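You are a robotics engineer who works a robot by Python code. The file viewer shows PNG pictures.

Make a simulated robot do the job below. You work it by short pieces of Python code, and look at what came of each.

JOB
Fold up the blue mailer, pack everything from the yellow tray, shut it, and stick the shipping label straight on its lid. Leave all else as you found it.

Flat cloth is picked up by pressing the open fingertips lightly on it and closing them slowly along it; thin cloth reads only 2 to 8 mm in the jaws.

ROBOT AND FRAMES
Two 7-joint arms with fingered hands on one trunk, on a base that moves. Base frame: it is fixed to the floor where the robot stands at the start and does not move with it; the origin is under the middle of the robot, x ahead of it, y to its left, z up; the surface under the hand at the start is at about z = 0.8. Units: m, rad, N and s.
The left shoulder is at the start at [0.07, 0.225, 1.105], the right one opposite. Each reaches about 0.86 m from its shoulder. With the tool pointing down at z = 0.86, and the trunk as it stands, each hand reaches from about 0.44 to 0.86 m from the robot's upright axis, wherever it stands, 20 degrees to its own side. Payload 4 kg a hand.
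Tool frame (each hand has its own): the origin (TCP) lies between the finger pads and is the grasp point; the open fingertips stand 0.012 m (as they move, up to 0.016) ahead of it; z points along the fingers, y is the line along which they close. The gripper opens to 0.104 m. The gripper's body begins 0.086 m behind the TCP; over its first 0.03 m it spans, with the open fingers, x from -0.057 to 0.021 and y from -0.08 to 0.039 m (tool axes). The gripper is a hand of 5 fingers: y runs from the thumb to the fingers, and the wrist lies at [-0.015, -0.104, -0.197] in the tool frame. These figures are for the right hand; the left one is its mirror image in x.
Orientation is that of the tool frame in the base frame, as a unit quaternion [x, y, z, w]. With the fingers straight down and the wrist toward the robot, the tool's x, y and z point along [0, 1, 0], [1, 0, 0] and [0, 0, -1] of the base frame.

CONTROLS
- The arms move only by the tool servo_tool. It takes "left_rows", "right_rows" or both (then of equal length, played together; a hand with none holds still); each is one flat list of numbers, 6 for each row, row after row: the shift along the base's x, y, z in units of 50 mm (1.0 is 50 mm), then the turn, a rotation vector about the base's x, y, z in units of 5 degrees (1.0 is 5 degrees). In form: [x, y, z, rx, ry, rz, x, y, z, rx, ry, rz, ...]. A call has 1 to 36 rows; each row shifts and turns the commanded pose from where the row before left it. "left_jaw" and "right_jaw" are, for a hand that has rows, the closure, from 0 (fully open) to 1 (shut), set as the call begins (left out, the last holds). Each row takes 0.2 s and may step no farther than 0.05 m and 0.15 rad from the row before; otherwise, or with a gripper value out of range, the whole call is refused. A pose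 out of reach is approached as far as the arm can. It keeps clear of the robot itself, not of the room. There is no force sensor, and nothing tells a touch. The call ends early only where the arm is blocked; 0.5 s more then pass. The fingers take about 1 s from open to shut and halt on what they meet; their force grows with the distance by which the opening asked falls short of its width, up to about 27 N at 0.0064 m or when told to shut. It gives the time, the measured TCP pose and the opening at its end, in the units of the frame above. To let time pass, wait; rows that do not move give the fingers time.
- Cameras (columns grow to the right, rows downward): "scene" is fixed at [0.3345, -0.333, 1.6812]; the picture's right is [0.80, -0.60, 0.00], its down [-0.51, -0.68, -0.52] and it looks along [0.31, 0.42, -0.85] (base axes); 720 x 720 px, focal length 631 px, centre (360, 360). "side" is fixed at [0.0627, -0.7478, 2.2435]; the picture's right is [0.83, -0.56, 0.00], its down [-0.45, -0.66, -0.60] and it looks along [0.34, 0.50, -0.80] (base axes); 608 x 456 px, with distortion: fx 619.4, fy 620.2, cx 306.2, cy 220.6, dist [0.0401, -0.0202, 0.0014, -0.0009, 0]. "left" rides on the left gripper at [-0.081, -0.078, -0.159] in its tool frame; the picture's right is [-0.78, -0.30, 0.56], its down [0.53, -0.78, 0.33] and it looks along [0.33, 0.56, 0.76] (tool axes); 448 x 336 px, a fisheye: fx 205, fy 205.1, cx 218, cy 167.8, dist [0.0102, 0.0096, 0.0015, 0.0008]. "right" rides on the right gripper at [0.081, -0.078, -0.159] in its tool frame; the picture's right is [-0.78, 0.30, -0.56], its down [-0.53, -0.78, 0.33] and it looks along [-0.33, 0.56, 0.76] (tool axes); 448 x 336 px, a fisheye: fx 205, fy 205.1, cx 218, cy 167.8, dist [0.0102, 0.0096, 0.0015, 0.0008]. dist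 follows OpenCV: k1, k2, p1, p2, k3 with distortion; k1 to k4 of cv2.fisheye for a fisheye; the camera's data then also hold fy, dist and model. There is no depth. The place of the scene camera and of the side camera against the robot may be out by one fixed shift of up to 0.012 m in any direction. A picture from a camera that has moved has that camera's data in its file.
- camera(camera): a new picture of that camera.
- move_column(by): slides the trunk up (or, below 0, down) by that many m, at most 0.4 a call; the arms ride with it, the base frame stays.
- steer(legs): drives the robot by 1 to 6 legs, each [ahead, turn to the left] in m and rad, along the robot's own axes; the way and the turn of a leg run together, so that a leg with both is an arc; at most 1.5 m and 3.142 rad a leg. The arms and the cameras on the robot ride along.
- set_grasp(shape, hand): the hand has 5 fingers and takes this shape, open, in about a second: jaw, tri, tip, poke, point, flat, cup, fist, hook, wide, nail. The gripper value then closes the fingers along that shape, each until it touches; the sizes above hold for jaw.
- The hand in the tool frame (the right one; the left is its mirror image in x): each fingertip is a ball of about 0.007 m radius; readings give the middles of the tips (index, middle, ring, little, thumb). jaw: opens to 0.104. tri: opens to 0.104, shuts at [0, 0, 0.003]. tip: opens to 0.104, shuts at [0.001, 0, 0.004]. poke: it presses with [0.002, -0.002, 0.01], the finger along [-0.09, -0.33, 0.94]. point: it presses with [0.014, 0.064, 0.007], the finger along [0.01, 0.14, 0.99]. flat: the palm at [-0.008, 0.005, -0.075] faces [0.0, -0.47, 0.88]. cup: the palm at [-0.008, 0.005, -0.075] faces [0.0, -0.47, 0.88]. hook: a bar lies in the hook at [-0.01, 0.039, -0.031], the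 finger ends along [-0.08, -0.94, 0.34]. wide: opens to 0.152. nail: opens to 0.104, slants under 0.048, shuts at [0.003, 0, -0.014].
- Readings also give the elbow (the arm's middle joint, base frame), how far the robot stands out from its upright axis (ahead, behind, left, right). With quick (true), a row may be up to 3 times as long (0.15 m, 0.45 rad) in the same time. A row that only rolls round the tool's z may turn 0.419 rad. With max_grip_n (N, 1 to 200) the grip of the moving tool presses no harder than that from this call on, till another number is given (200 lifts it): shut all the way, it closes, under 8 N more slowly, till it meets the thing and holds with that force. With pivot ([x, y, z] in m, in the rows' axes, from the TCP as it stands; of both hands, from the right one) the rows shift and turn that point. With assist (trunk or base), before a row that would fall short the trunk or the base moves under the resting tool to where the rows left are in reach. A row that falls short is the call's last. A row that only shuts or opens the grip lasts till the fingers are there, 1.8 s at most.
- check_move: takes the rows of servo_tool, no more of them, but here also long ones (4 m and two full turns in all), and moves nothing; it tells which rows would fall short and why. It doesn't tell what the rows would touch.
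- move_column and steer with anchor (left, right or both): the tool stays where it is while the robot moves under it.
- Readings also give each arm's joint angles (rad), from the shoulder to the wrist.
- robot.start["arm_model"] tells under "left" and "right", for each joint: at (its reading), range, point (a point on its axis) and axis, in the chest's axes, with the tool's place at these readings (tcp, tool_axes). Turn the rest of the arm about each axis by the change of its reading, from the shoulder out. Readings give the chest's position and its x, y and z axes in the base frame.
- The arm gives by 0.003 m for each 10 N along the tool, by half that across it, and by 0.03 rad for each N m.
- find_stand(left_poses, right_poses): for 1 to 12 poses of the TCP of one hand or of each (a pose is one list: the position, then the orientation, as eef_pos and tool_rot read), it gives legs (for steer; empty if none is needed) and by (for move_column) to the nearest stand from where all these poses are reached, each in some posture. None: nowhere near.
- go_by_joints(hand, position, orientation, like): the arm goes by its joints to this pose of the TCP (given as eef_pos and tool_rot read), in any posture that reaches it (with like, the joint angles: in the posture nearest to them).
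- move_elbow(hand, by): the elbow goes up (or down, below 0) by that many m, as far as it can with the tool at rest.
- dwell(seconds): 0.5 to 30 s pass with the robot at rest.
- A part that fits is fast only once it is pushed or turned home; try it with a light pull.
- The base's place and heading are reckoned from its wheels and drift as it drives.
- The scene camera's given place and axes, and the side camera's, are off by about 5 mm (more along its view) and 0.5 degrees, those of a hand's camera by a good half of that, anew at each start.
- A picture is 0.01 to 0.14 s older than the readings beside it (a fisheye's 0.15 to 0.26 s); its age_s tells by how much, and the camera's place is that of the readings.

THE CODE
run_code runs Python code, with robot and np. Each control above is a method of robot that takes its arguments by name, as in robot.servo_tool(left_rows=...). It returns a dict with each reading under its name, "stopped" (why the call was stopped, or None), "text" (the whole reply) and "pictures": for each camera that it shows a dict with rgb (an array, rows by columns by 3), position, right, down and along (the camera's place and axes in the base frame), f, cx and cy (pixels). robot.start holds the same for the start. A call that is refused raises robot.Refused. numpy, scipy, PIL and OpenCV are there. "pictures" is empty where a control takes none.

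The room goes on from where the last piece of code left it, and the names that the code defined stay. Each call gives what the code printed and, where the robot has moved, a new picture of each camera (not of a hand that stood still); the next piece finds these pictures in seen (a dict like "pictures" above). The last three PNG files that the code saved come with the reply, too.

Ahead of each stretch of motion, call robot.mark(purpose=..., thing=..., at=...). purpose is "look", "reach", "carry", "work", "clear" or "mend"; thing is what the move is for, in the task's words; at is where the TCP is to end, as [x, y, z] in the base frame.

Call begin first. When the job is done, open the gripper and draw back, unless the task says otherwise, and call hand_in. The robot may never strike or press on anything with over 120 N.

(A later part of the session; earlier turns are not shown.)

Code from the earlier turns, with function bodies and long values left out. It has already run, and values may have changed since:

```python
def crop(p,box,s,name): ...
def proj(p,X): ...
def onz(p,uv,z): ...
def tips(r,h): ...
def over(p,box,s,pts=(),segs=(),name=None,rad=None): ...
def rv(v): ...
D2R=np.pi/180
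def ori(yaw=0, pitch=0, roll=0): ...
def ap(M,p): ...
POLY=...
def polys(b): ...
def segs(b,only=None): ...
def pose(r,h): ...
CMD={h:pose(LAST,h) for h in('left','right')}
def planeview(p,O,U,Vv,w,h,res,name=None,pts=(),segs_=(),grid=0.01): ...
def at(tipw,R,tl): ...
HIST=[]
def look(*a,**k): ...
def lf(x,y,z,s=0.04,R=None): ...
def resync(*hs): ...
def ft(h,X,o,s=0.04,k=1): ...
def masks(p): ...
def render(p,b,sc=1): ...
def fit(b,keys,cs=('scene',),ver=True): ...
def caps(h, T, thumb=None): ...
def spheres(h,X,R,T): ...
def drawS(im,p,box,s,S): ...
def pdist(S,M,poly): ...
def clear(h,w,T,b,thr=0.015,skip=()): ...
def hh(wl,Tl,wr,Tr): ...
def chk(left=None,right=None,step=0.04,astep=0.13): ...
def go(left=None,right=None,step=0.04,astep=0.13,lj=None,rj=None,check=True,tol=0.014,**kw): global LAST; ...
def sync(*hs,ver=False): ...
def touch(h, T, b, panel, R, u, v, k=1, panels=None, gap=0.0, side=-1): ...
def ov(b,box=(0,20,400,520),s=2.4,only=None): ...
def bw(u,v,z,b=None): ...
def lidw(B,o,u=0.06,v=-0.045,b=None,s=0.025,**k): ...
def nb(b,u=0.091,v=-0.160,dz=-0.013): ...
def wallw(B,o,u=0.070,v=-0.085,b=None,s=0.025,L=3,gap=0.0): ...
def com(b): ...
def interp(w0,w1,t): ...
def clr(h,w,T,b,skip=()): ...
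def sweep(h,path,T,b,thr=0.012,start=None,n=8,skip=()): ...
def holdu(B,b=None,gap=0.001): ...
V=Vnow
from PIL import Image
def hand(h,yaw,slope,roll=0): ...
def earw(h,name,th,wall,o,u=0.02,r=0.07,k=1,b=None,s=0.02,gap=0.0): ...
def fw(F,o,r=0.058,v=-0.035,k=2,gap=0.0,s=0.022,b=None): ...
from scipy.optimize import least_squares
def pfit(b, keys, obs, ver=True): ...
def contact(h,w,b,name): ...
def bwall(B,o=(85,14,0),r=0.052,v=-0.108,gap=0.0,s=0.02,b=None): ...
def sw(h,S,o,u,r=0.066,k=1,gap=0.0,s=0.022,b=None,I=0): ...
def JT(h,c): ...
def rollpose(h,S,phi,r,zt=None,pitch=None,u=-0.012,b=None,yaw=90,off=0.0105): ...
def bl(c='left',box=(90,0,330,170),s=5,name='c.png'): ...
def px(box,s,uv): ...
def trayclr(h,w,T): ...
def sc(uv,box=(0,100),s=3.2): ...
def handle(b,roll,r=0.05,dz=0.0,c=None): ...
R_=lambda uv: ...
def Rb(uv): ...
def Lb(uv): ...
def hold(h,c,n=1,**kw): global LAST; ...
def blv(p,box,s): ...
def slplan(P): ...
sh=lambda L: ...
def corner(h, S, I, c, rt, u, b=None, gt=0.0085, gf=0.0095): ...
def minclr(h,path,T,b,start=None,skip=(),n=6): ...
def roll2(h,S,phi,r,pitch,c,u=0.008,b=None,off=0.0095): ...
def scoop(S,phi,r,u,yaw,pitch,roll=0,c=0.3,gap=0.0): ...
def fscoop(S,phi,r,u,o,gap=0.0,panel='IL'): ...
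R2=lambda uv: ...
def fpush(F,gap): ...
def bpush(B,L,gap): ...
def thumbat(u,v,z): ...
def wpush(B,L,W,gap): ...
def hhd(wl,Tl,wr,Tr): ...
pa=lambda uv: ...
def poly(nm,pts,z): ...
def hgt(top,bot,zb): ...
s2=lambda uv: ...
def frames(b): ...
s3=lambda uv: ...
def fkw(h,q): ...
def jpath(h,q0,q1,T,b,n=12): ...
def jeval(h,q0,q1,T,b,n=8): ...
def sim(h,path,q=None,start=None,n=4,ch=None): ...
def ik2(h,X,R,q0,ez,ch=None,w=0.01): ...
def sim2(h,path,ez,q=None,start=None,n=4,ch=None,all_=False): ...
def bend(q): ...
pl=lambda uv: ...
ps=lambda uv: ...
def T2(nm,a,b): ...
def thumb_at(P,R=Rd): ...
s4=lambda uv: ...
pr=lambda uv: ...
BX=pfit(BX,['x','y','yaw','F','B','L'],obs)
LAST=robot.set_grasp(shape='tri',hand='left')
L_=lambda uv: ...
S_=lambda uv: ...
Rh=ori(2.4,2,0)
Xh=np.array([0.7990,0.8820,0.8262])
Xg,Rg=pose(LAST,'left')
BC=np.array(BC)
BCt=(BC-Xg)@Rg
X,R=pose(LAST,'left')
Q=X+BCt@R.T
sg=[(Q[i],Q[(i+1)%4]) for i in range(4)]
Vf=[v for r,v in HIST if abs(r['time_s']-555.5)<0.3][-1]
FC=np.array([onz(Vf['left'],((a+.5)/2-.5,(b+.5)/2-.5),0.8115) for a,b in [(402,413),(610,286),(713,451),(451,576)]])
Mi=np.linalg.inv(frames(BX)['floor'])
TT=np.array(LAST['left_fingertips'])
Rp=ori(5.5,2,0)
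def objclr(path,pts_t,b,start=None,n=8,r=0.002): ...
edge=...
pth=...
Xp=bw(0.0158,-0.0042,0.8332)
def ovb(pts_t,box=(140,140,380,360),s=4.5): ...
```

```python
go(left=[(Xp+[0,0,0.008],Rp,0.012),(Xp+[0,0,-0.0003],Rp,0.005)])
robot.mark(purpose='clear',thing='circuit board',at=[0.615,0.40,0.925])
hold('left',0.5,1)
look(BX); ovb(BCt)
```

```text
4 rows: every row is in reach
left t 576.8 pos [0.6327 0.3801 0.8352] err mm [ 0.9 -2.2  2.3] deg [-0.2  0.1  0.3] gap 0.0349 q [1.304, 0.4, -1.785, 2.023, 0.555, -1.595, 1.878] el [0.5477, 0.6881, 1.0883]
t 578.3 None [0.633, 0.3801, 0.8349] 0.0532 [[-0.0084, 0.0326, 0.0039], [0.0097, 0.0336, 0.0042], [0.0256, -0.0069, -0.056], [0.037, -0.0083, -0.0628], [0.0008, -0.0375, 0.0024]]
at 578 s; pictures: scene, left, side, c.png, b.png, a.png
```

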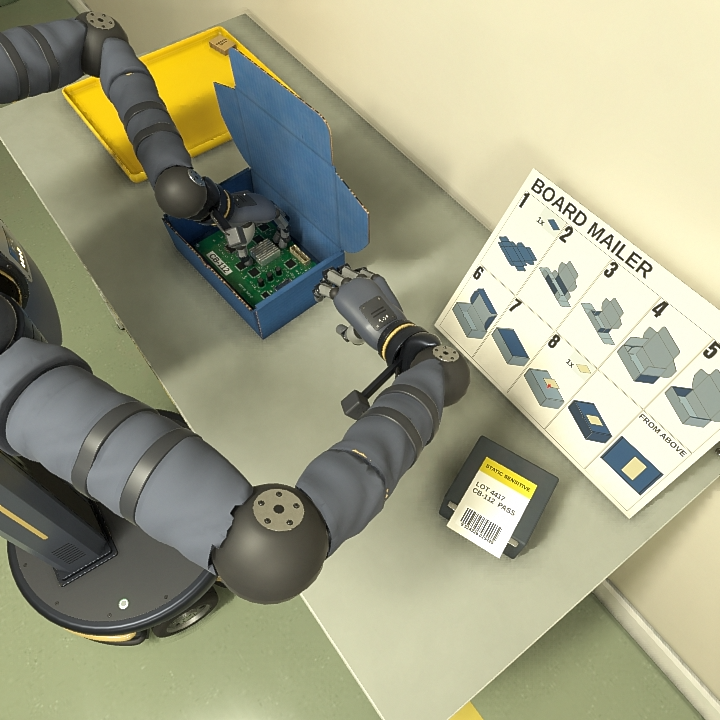

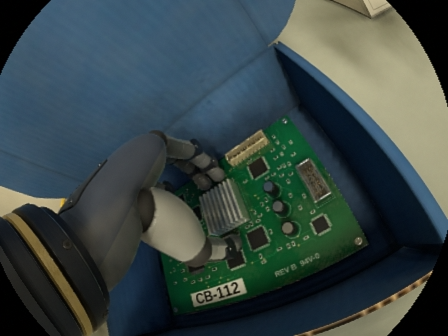

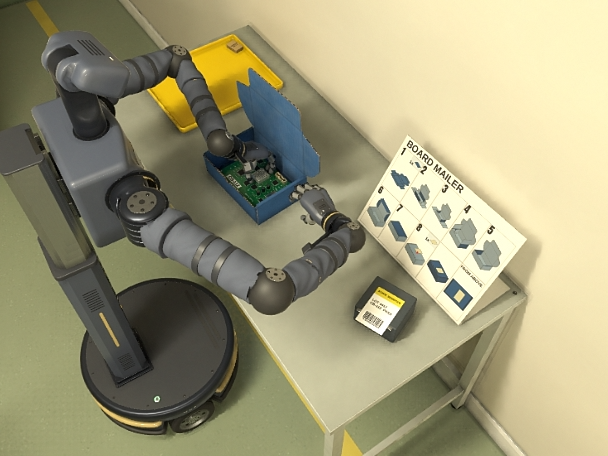

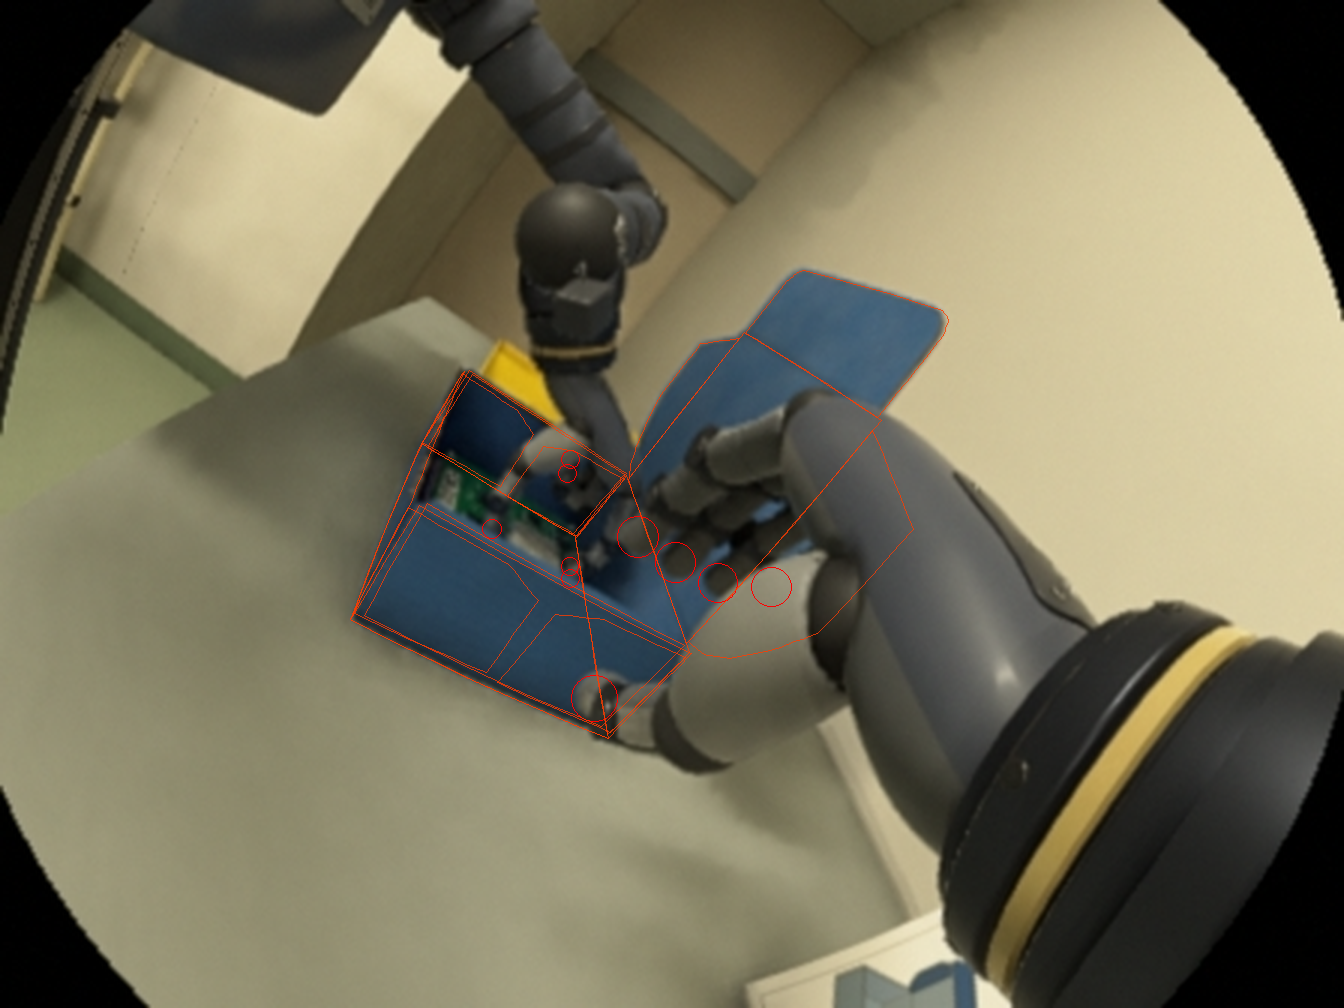

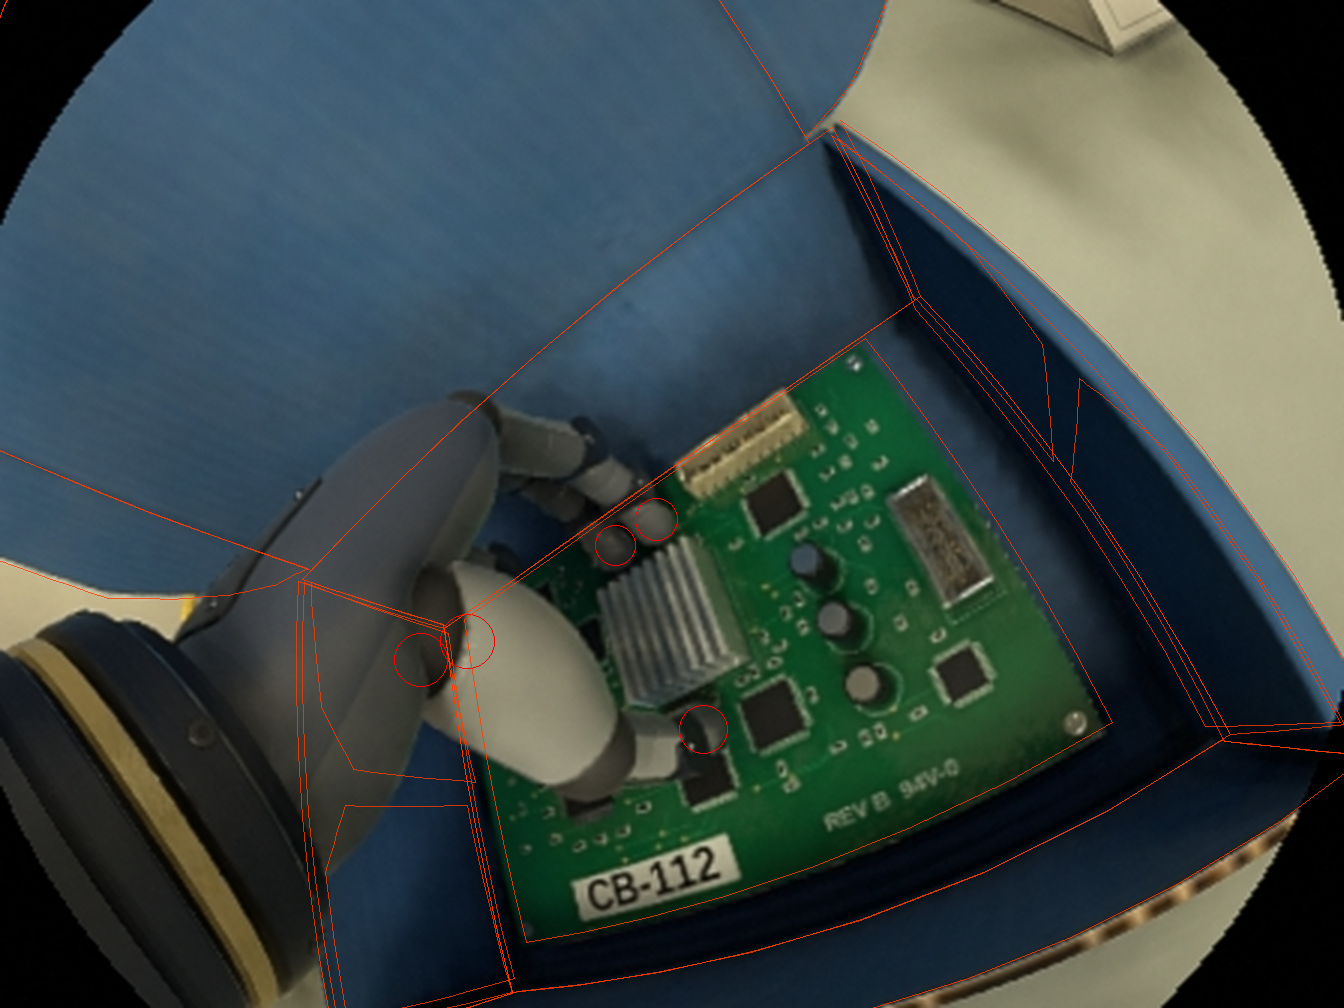

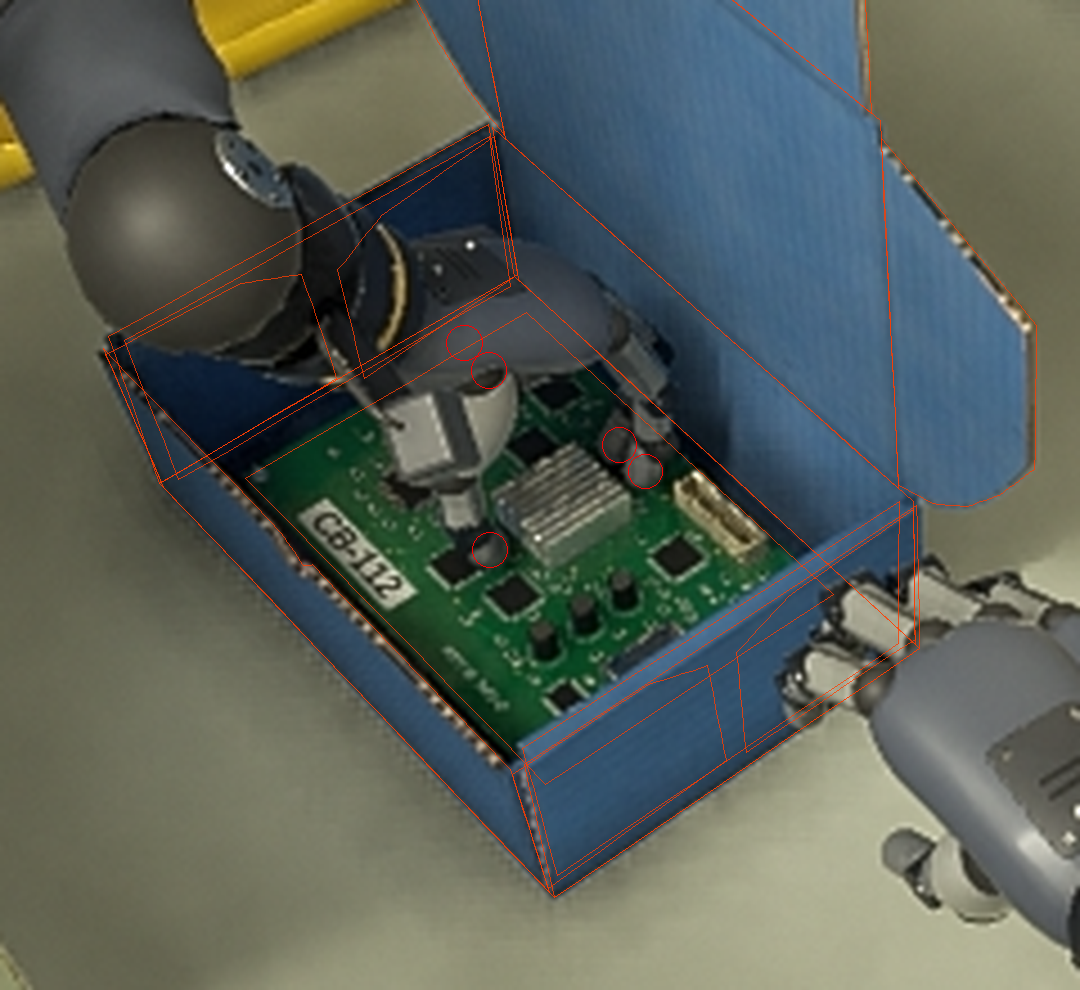

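```python
crop(V['scene'],(195,15,255,70),16,'a.png'); crop(V['side'],(210,20,260,65),20,'b.png')
# earlier left-camera pictures in which the spares box shows
best=[]
for i,(r,v) in enumerate(HIST):
    if 'left' in v and r['time_s']>480:
        uv=proj(v['left'],np.array([0.887,0.984,0.815])); d=np.linalg.norm(v['left']['position']-[0.887,0.984,0.815])
        if 0<uv[0]<448 and 0<uv[1]<336: best.append((i,r['time_s'],np.round(uv),round(d,2)))
print(best)
ims=[planeview(HIST[i][1]['left'],(0.887,0.984,0.817),(0,-1,0),(1,0,0),0.14,0.14,0.0004,grid=0.02) for i,_,_,_ in best[-12:]]
W=Image.new('RGB',(350*4,350*3))
for k,im in enumerate(ims): W.paste(im,(350*(k%4),350*(k//4)))
W.save('c.png')
```

```text
[(109, 518.1, array([164., 126.]), np.float64(0.47)), (110, 524.0, array([164., 126.]), np.float64(0.47)), (111, 525.2, array([138., 108.]), np.float64(0.42)), (112, 527.5, array([135., 107.]), np.float64(0.41)), (113, 528.8, array([138., 108.]), np.float64(0.41)), (114, 530.6, array([140., 110.]), np.float64(0.42)), (115, 532.0, array([143., 110.]), np.float64(0.42)), (116, 534.5, array([152., 120.]), np.float64(0.4)), (117, 536.3, array([136., 101.]), np.float64(0.42)), (118, 538.7, array([136., 101.]), np.float64(0.42)), (119, 540.3, array([146., 107.]), np.float64(0.43)), (120, 544.4, array([136.,  98.]), np.float64(0.42)), (121, 545.7, array([145., 106.]), np.float64(0.43)), (122, 550.4, array([ 75., 199.]), np.float64(0.8)), (123, 550.4, array([ 75., 199.]), np.float64(0.8)), (124, 552.2, array([ 52., 192.]), np.float64(0.78)), (125, 553.1, array([ 52., 192.]), np.float64(0.78)), (126, 555.5, array([ 84., 200.]), np.float64(0.8)), (127, 559.9, array([172., 191.]), np.float64(0.33)), (128, 566.4, array([157., 184.]), np.float64(0.3)), (129, 569.0, array([152., 182.]),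 np.float64(0.3)), (130, 570.5, array([176., 185.]), np.float64(0.34)), (131, 575.6, array([ 75., 202.]), np.float64(0.79)), (132, 578.3, array([ 67., 200.]), np.float64(0.78))]
at 578 s; pictures: a.png, b.png, c.png
```

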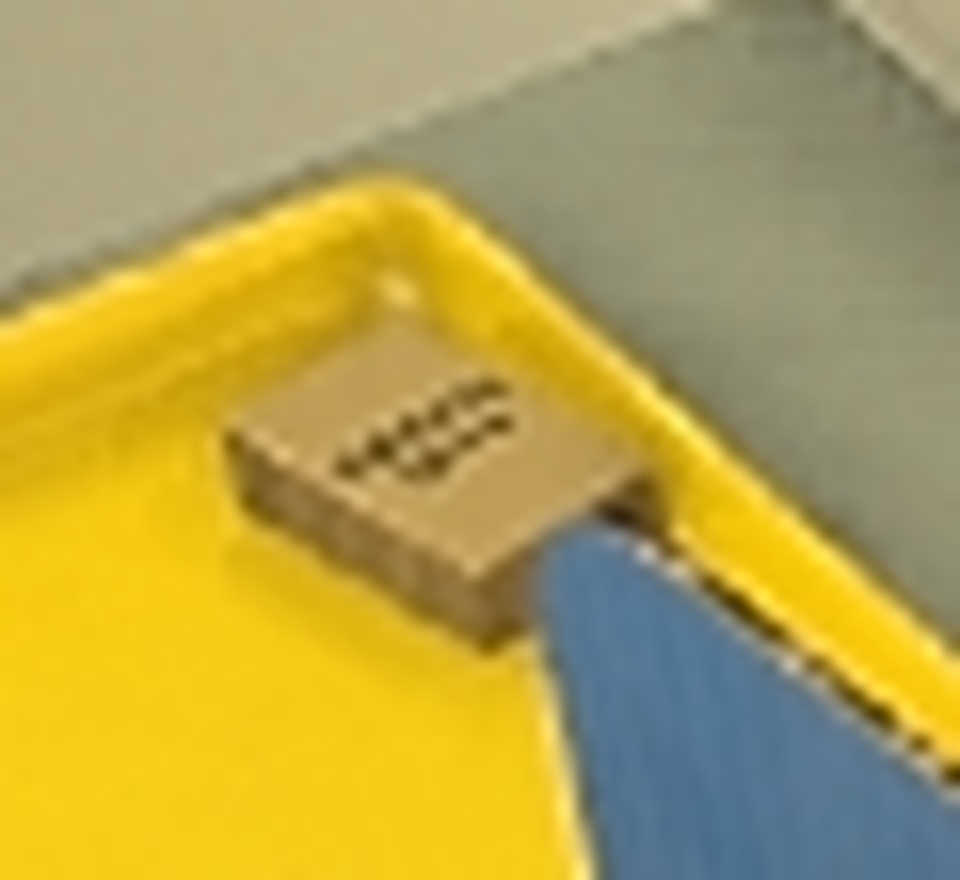

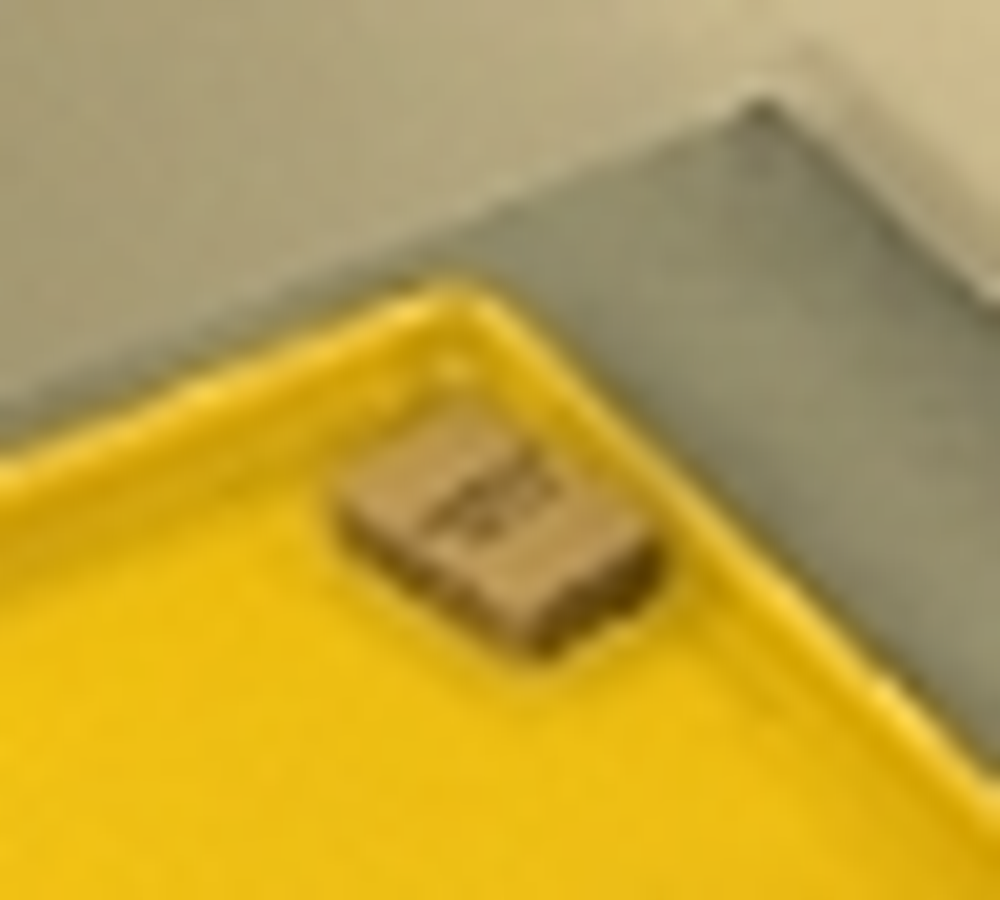

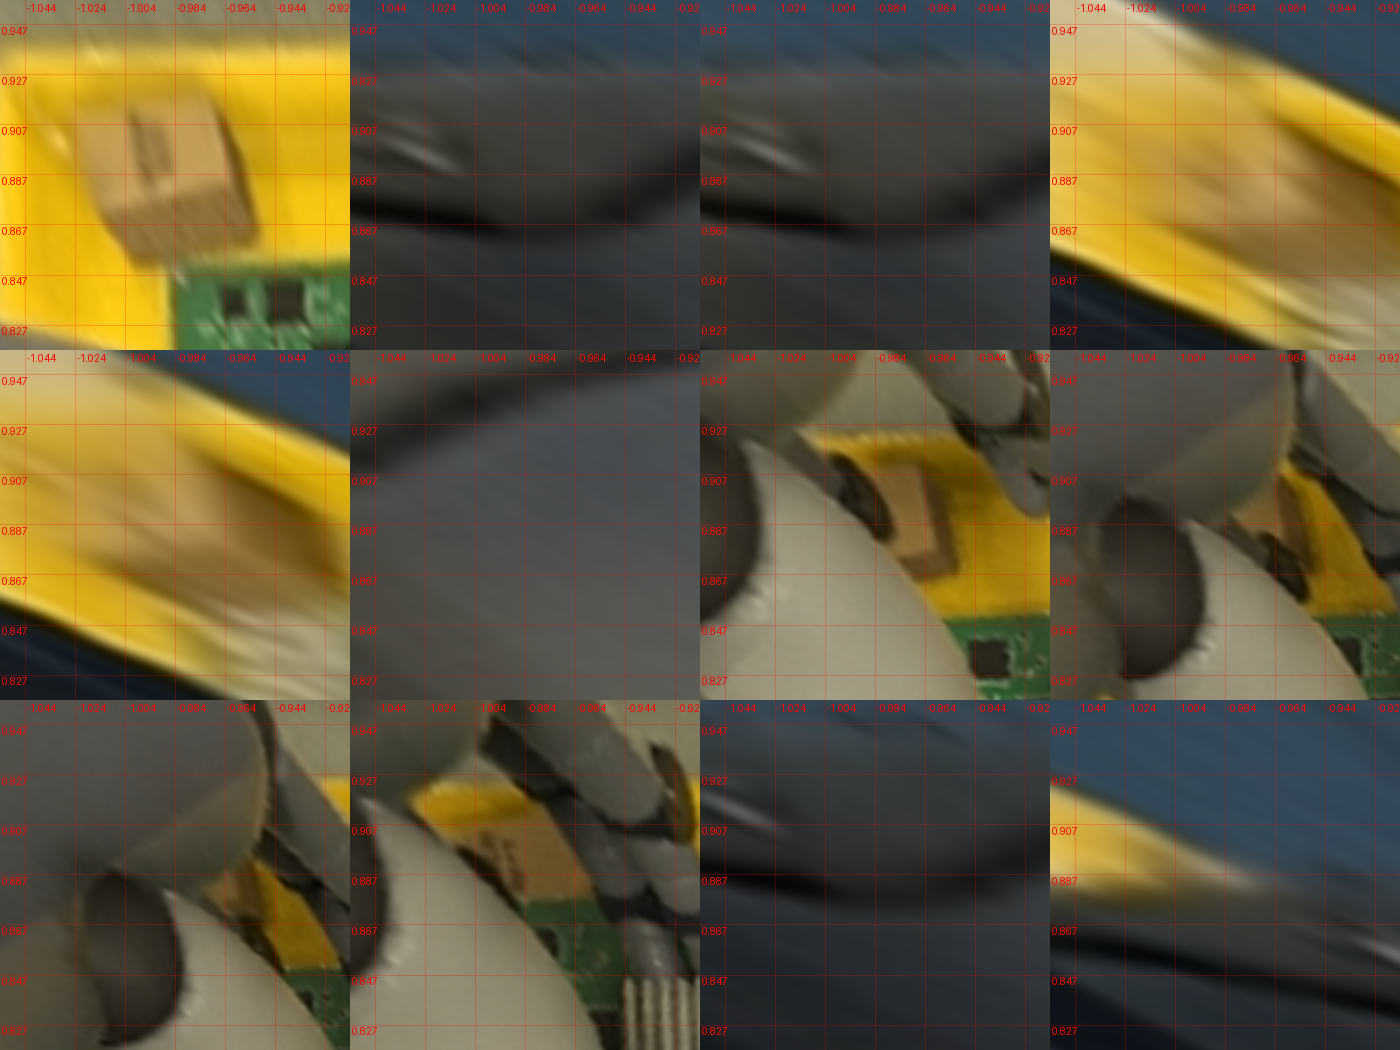

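```python
def pv2px(p,uv,O=(0.887,0.984,0.817),w=0.14,res=0.0004):
    X=np.array(O)+np.array([w/2-uv[1]*res,w/2-uv[0]*res,0]); return proj(p,X)
S1=lambda uv:px((195,15,255,70),16,uv); S2=lambda uv:px((210,20,260,65),20,uv)
l1=HIST[121][1]['left']; l2=HIST[127][1]['left']
C={'NL':(-1,1),'NR':(-1,-1),'FR':(1,-1),'FL':(1,1)}
obs=[(V['scene'],'NL',1,S1((225,425))),(V['scene'],'FL',1,S1((400,312))),(V['scene'],'FR',1,S1((650,468))),(V['scene'],'NR',1,S1((465,575))),(V['scene'],'NR',0,S1((487,655))),(V['scene'],'NL',0,S1((245,505))),
(V['side'],'NL',1,S2((333,490))),(V['side'],'FL',1,S2((465,395))),(V['side'],'FR',1,S2((662,530))),(V['side'],'NR',1,S2((525,600))),(V['side'],'NR',0,S2((540,662))),
(l1,'NL',1,pv2px(l1,(105,208))),(l1,'NR',1,pv2px(l1,(222,183))),(l1,'FR',1,pv2px(l1,(205,88))),(l1,'FL',1,pv2px(l1,(72,112))),(l1,'NL',0,pv2px(l1,(135,265))),(l1,'NR',0,pv2px(l1,(260,243))),
(l2,'NR',1,pv2px(l2,(232,202))),(l2,'FR',1,pv2px(l2,(218,113))),(l2,'NR',0,pv2px(l2,(258,222)))]
def bc(v,n,t): return np.array([v[0],v[1],0])+rv([0,0,v[2]*D2R])@np.array([C[n][0]*v[3]/2,C[n][1]*v[4]/2,0])+[0,0,v[5] if t else v[6]]
o=least_squares(lambda v:np.concatenate([proj(p,bc(v,n,t))-np.array(uv) for p,n,t,uv in obs]),[0.887,0.984,13,0.034,0.057,0.82,0.8045],x_scale=[.01,.01,5,.01,.01,.01,.01]); SP=o.x
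print(np.round(SP,4),np.round(o.fun,1)); print({n:np.round(bc(SP,n,1),3) for n in C})
planeview(l1,(0.88,0.96,0.828),(0,-1,0),(1,0,0),0.24,0.16,0.0002,'a.png',grid=0.01)
planeview(l2,(0.88,0.90,0.828),(0,-1,0),(1,0,0),0.24,0.16,0.0002,'b.png',grid=0.01)
planeview(V['scene'],(0.88,0.96,0.828),(0,-1,0),(1,0,0),0.24,0.16,0.0002,'c.png',grid=0.01)
```

```text
[ 0.8875  0.9873 10.9535  0.0345  0.052   0.8211  0.8083] [-0.1 -0.2  0.4  0.6 -0.5 -0.1 -0.3 -0.3 -0.7 -0.  -0.2  0.1  0.  -0.2  0.5  0.5 -0.   0.  -0.3  0.7 -0.7  0.5 -0.9  0.9  0.9 -0.8  0.8  0.1  0.9  0.1  0.4
  0.  -0.1  0.2 -0.6 -1.2 -0.9 -0.2 -0.5 -0.2]
{'NL': array([0.866, 1.01 , 0.821]), 'NR': array([0.875, 0.958, 0.821]), 'FR': array([0.909, 0.965, 0.821]), 'FL': array([0.899, 1.016, 0.821])}
at 578 s; pictures: a.png, b.png, c.png
```

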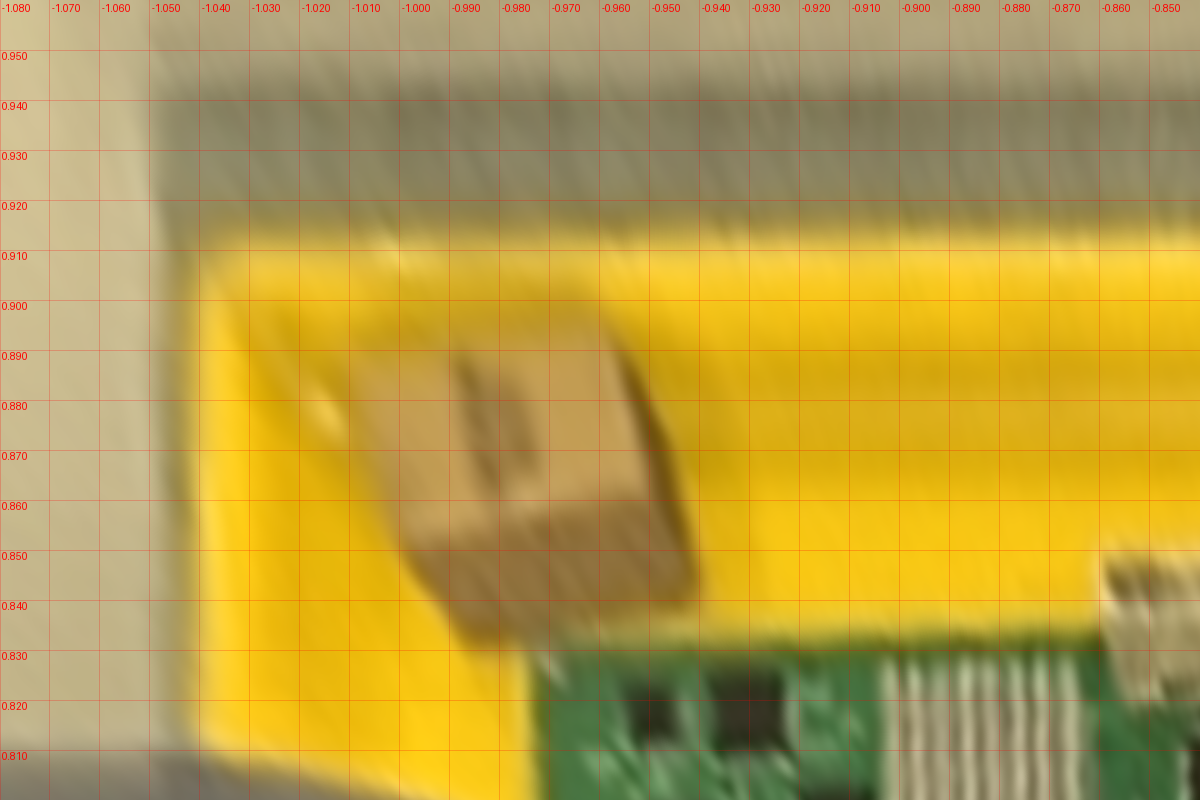

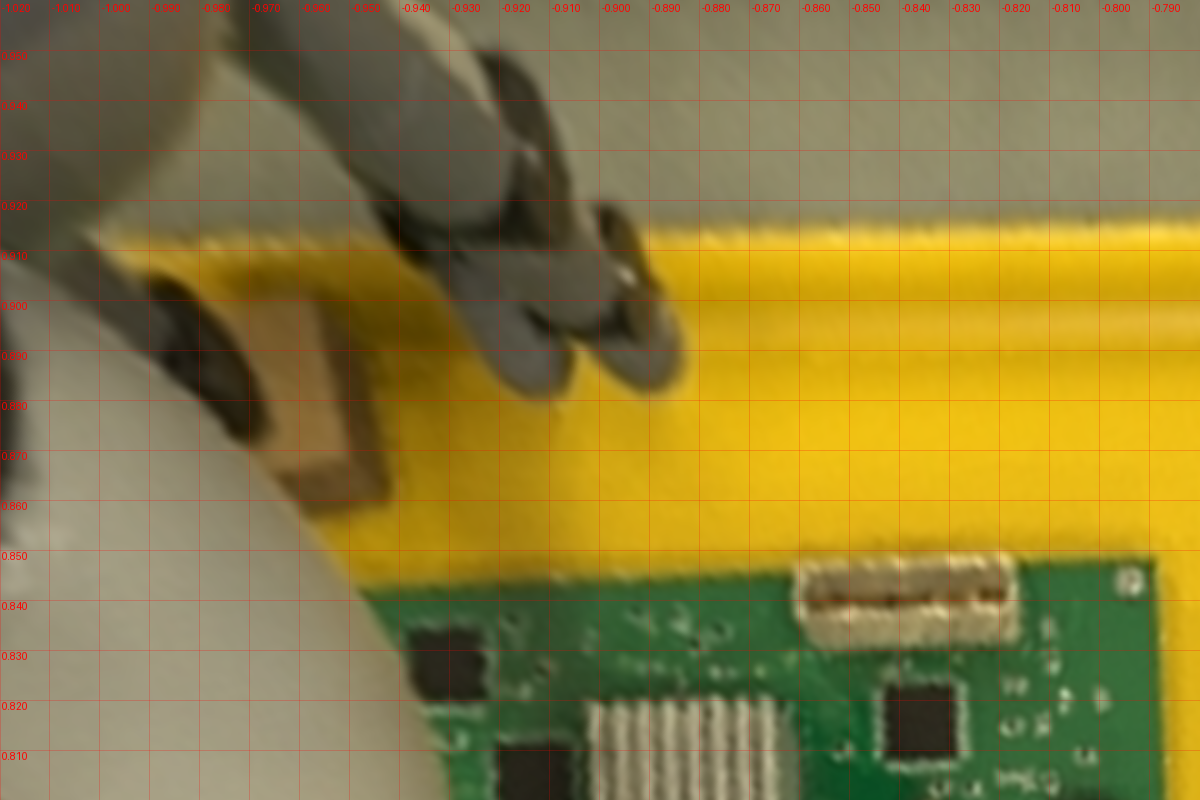

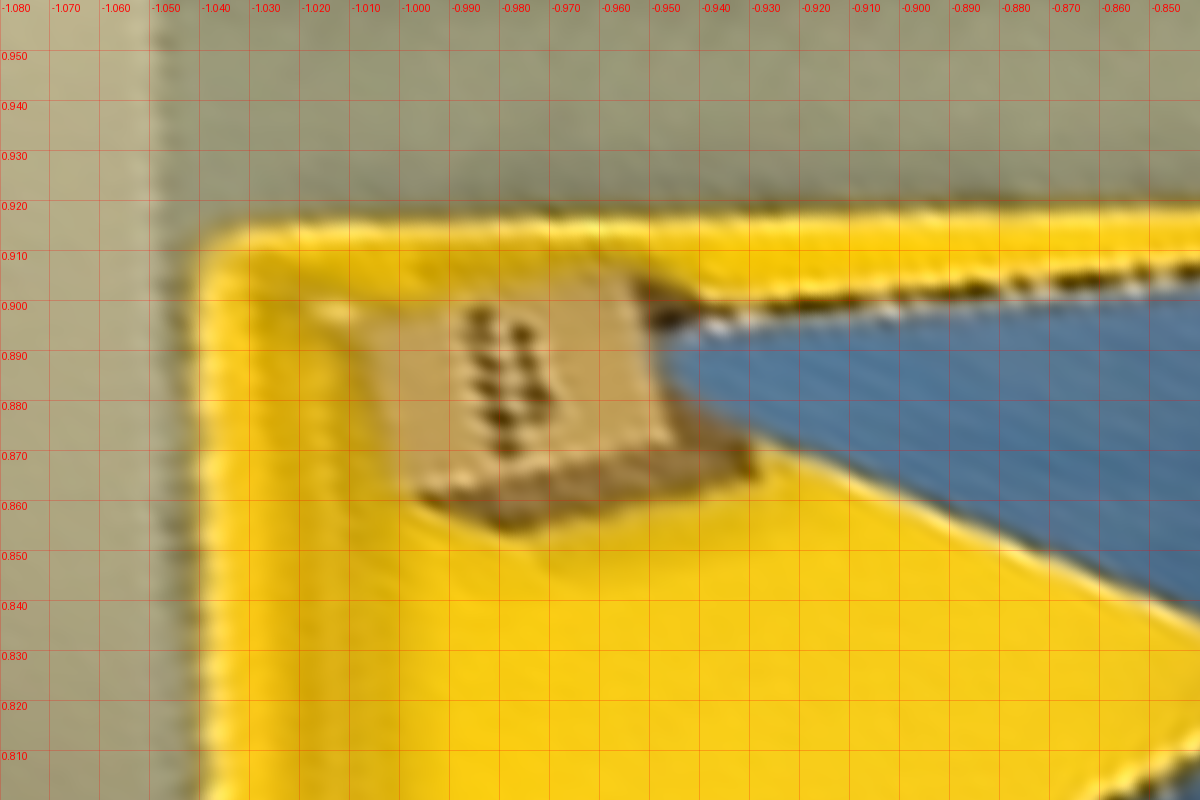

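```python
def TRI(c):
    a=np.array([[-0.0084,0.0582,0.003],[0.0092,0.0586,0.0042],[0.0256,-0.0068,-0.0514],[0.0374,-0.009,-0.0573],[0.0001,-0.06,0.0006]])
    b=np.array([[-0.009,0.007,0.004],[0.008,0.007,0.0043],[0.0247,-0.0076,-0.063],[0.0363,-0.0083,-0.068],[0,-0.007,0.0035]])
    return a*(1-c)+b*c
def fingers_at(Pt,R,c): return np.array(Pt)-R@TRI(c)[:2].mean(0)
out=[(Xp+[-0.003,0,0.03],Rp,0.03),(Xp+[-0.015,0.02,0.085],ori(5.5,1,0)),(np.array([0.603,0.52,0.922]),ori(5,0,0)),(np.array([0.612,0.66,0.92]),ori(6,2,0)),(np.array([0.72,0.83,0.90]),ori(12,8,0))]
for yaw,pit,rol,c in [(15,10,0,0.52),(20,10,0,0.52),(25,10,0,0.52),(20,14,0,0.65),(20,12,4,0.6)]:
    R=ori(yaw,pit,rol); X=fingers_at((0.888,0.987,0.827),R,c)
    print(yaw,pit,rol,np.round(X,3),'thumb',np.round(X+R@TRI(c)[4],3),'w',round(np.linalg.norm(X+R@[0.015,-0.104,-0.197]-[0.245,0.595,1.175]),3))
    chk(left=out+[(X+[0,0,0.03],R),(X,R)])
sweep('left',out,TRI(0.5),BX,0.03); sim('left',out+[(X,R)])
```

```text
15 10 0 [0.857 0.979 0.825] thumb [0.827 0.971 0.818] w 0.624
24 rows: every row is in reach
20 10 0 [0.858 0.976 0.825] thumb [0.828 0.965 0.818] w 0.618
24 rows: every row is in reach
25 10 0 [0.859 0.974 0.825] thumb [0.83  0.96  0.818] w 0.613
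24 rows: every row is in reach
20 14 0 [0.864 0.979 0.825] thumb [0.842 0.97  0.816] w 0.616
24 rows: every row is in reach
20 12 4 [0.862 0.978 0.825] thumb [0.836 0.969 0.817] w 0.614
24 rows: every row is in reach
l 0 [0.629 0.382 0.863] floor:th 22i@0.1 | B:f1 10i@0.1 | L:f1 12i@0.5 | table:th 25@0.1
l 1 [0.617 0.402 0.918] B:f1 21i@0.1 | L:f1 14i@0.1
l 2 [0.603 0.52  0.922] L:f1 22i@0.1 | WL:f1 24i@0.9 | SL:f1 24i@0.9 | IL:f1 24i@0.9
l 3 [0.612 0.66  0.92 ] WL:f1 16i@0.4 | SL:f0 26o@0.1 | IL:f0 29i@0.1
l 4 [0.72 0.83 0.9 ] 
[0.629 0.382 0.863] [ 1.36  0.41 -1.73  2.08  0.63 -1.65  1.86] 0.0 el [0.55 0.69 1.1 ]
[0.617 0.402 0.918] [ 1.45  0.48 -1.64  2.2   0.77 -1.72  1.83] 0.0 el [0.55 0.71 1.13]
[0.603 0.52  0.922] [ 1.47  0.92 -1.66  2.41  0.76 -1.56  1.66] 0.0 el [0.47 0.83 1.14]
[0.612 0.66  0.92 ] [ 1.47  1.44 -1.68  2.4   0.74 -1.19  1.3 ] 0.0 el [0.32 0.91 1.16]
[0.72 0.83 0.9 ] [ 1.44  1.49 -1.7   1.84  0.84 -0.75  0.97] 0.0 el [0.31 0.92 1.16]
[0.862 0.978 0.825] [ 1.26  0.98 -1.67  0.73  1.34 -0.38  0.39] 0.0 el [0.45 0.85 1.1 ]
at 578 s; pictures: scene, side
```

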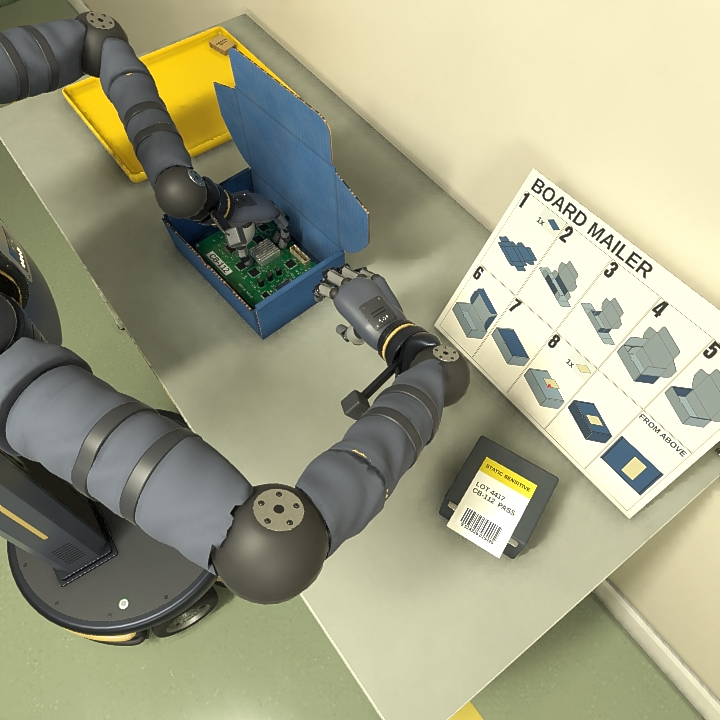

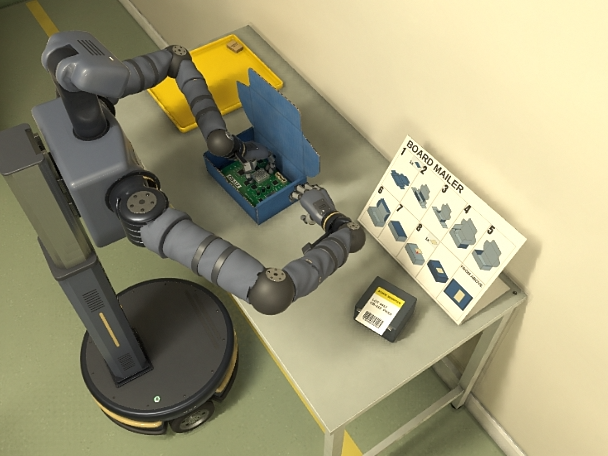

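```python
Rs=ori(18,10,0); Xs=fingers_at((0.888,0.987,0.828),Rs,0.5)
go(left=out[:2],step=0.04)
robot.mark(purpose='reach',thing='spares box in the yellow tray',at=[float(x) for x in Xs])
go(left=out[2:]+[(Xs+[-0.015,-0.015,0.035],Rs),(Xs+[0,0,0.014],Rs,0.02)],step=0.045)
def ovs(v=None,box=(130,110,310,270),s=6,sb=(175,5,265,85)):
    v=SP if v is None else v
    o=['NL','NR','FR','FL']; sg=[(bc(v,o[i],t),bc(v,o[(i+1)%4],t)) for i in range(4) for t in (0,1)]
    over(V['left'],box,s,tips(LAST,'left'),sg,'b.png',rad=.007); over(V['scene'],sb,11,tips(LAST,'left'),sg,'a.png',rad=.007)
look(BX); ovs(); bl('left',(130,110,310,270),6); print(tips(LAST,'left'))
```

```text
4 rows: every row is in reach
left t 579.6 pos [0.6171 0.4014 0.9197] err mm [ 0.3 -0.9  1.5] deg [-0.1 -0.1  0.2] gap 0.0519 q [1.44, 0.482, -1.66, 2.196, 0.752, -1.712, 1.843] el [0.5502, 0.7148, 1.136]
19 rows: every row is in reach
left t 584.0 pos [0.857  0.9782 0.8396] err mm [ 0.3  1.3 -0.5] deg [0.2 0.3 0.2] gap 0.0519 q [1.253, 0.99, -1.614, 0.679, 1.634, -0.428, 0.087] el [0.4433, 0.846, 1.115]
[[0.8908 0.9805 0.8412]
 [0.8861 0.998  0.8412]
 [0.834  0.9968 0.8935]
 [0.8281 1.0079 0.8992]
 [0.8251 0.9682 0.8305]]
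at 584 s; pictures: scene, left, side, b.png, a.png, c.png
```

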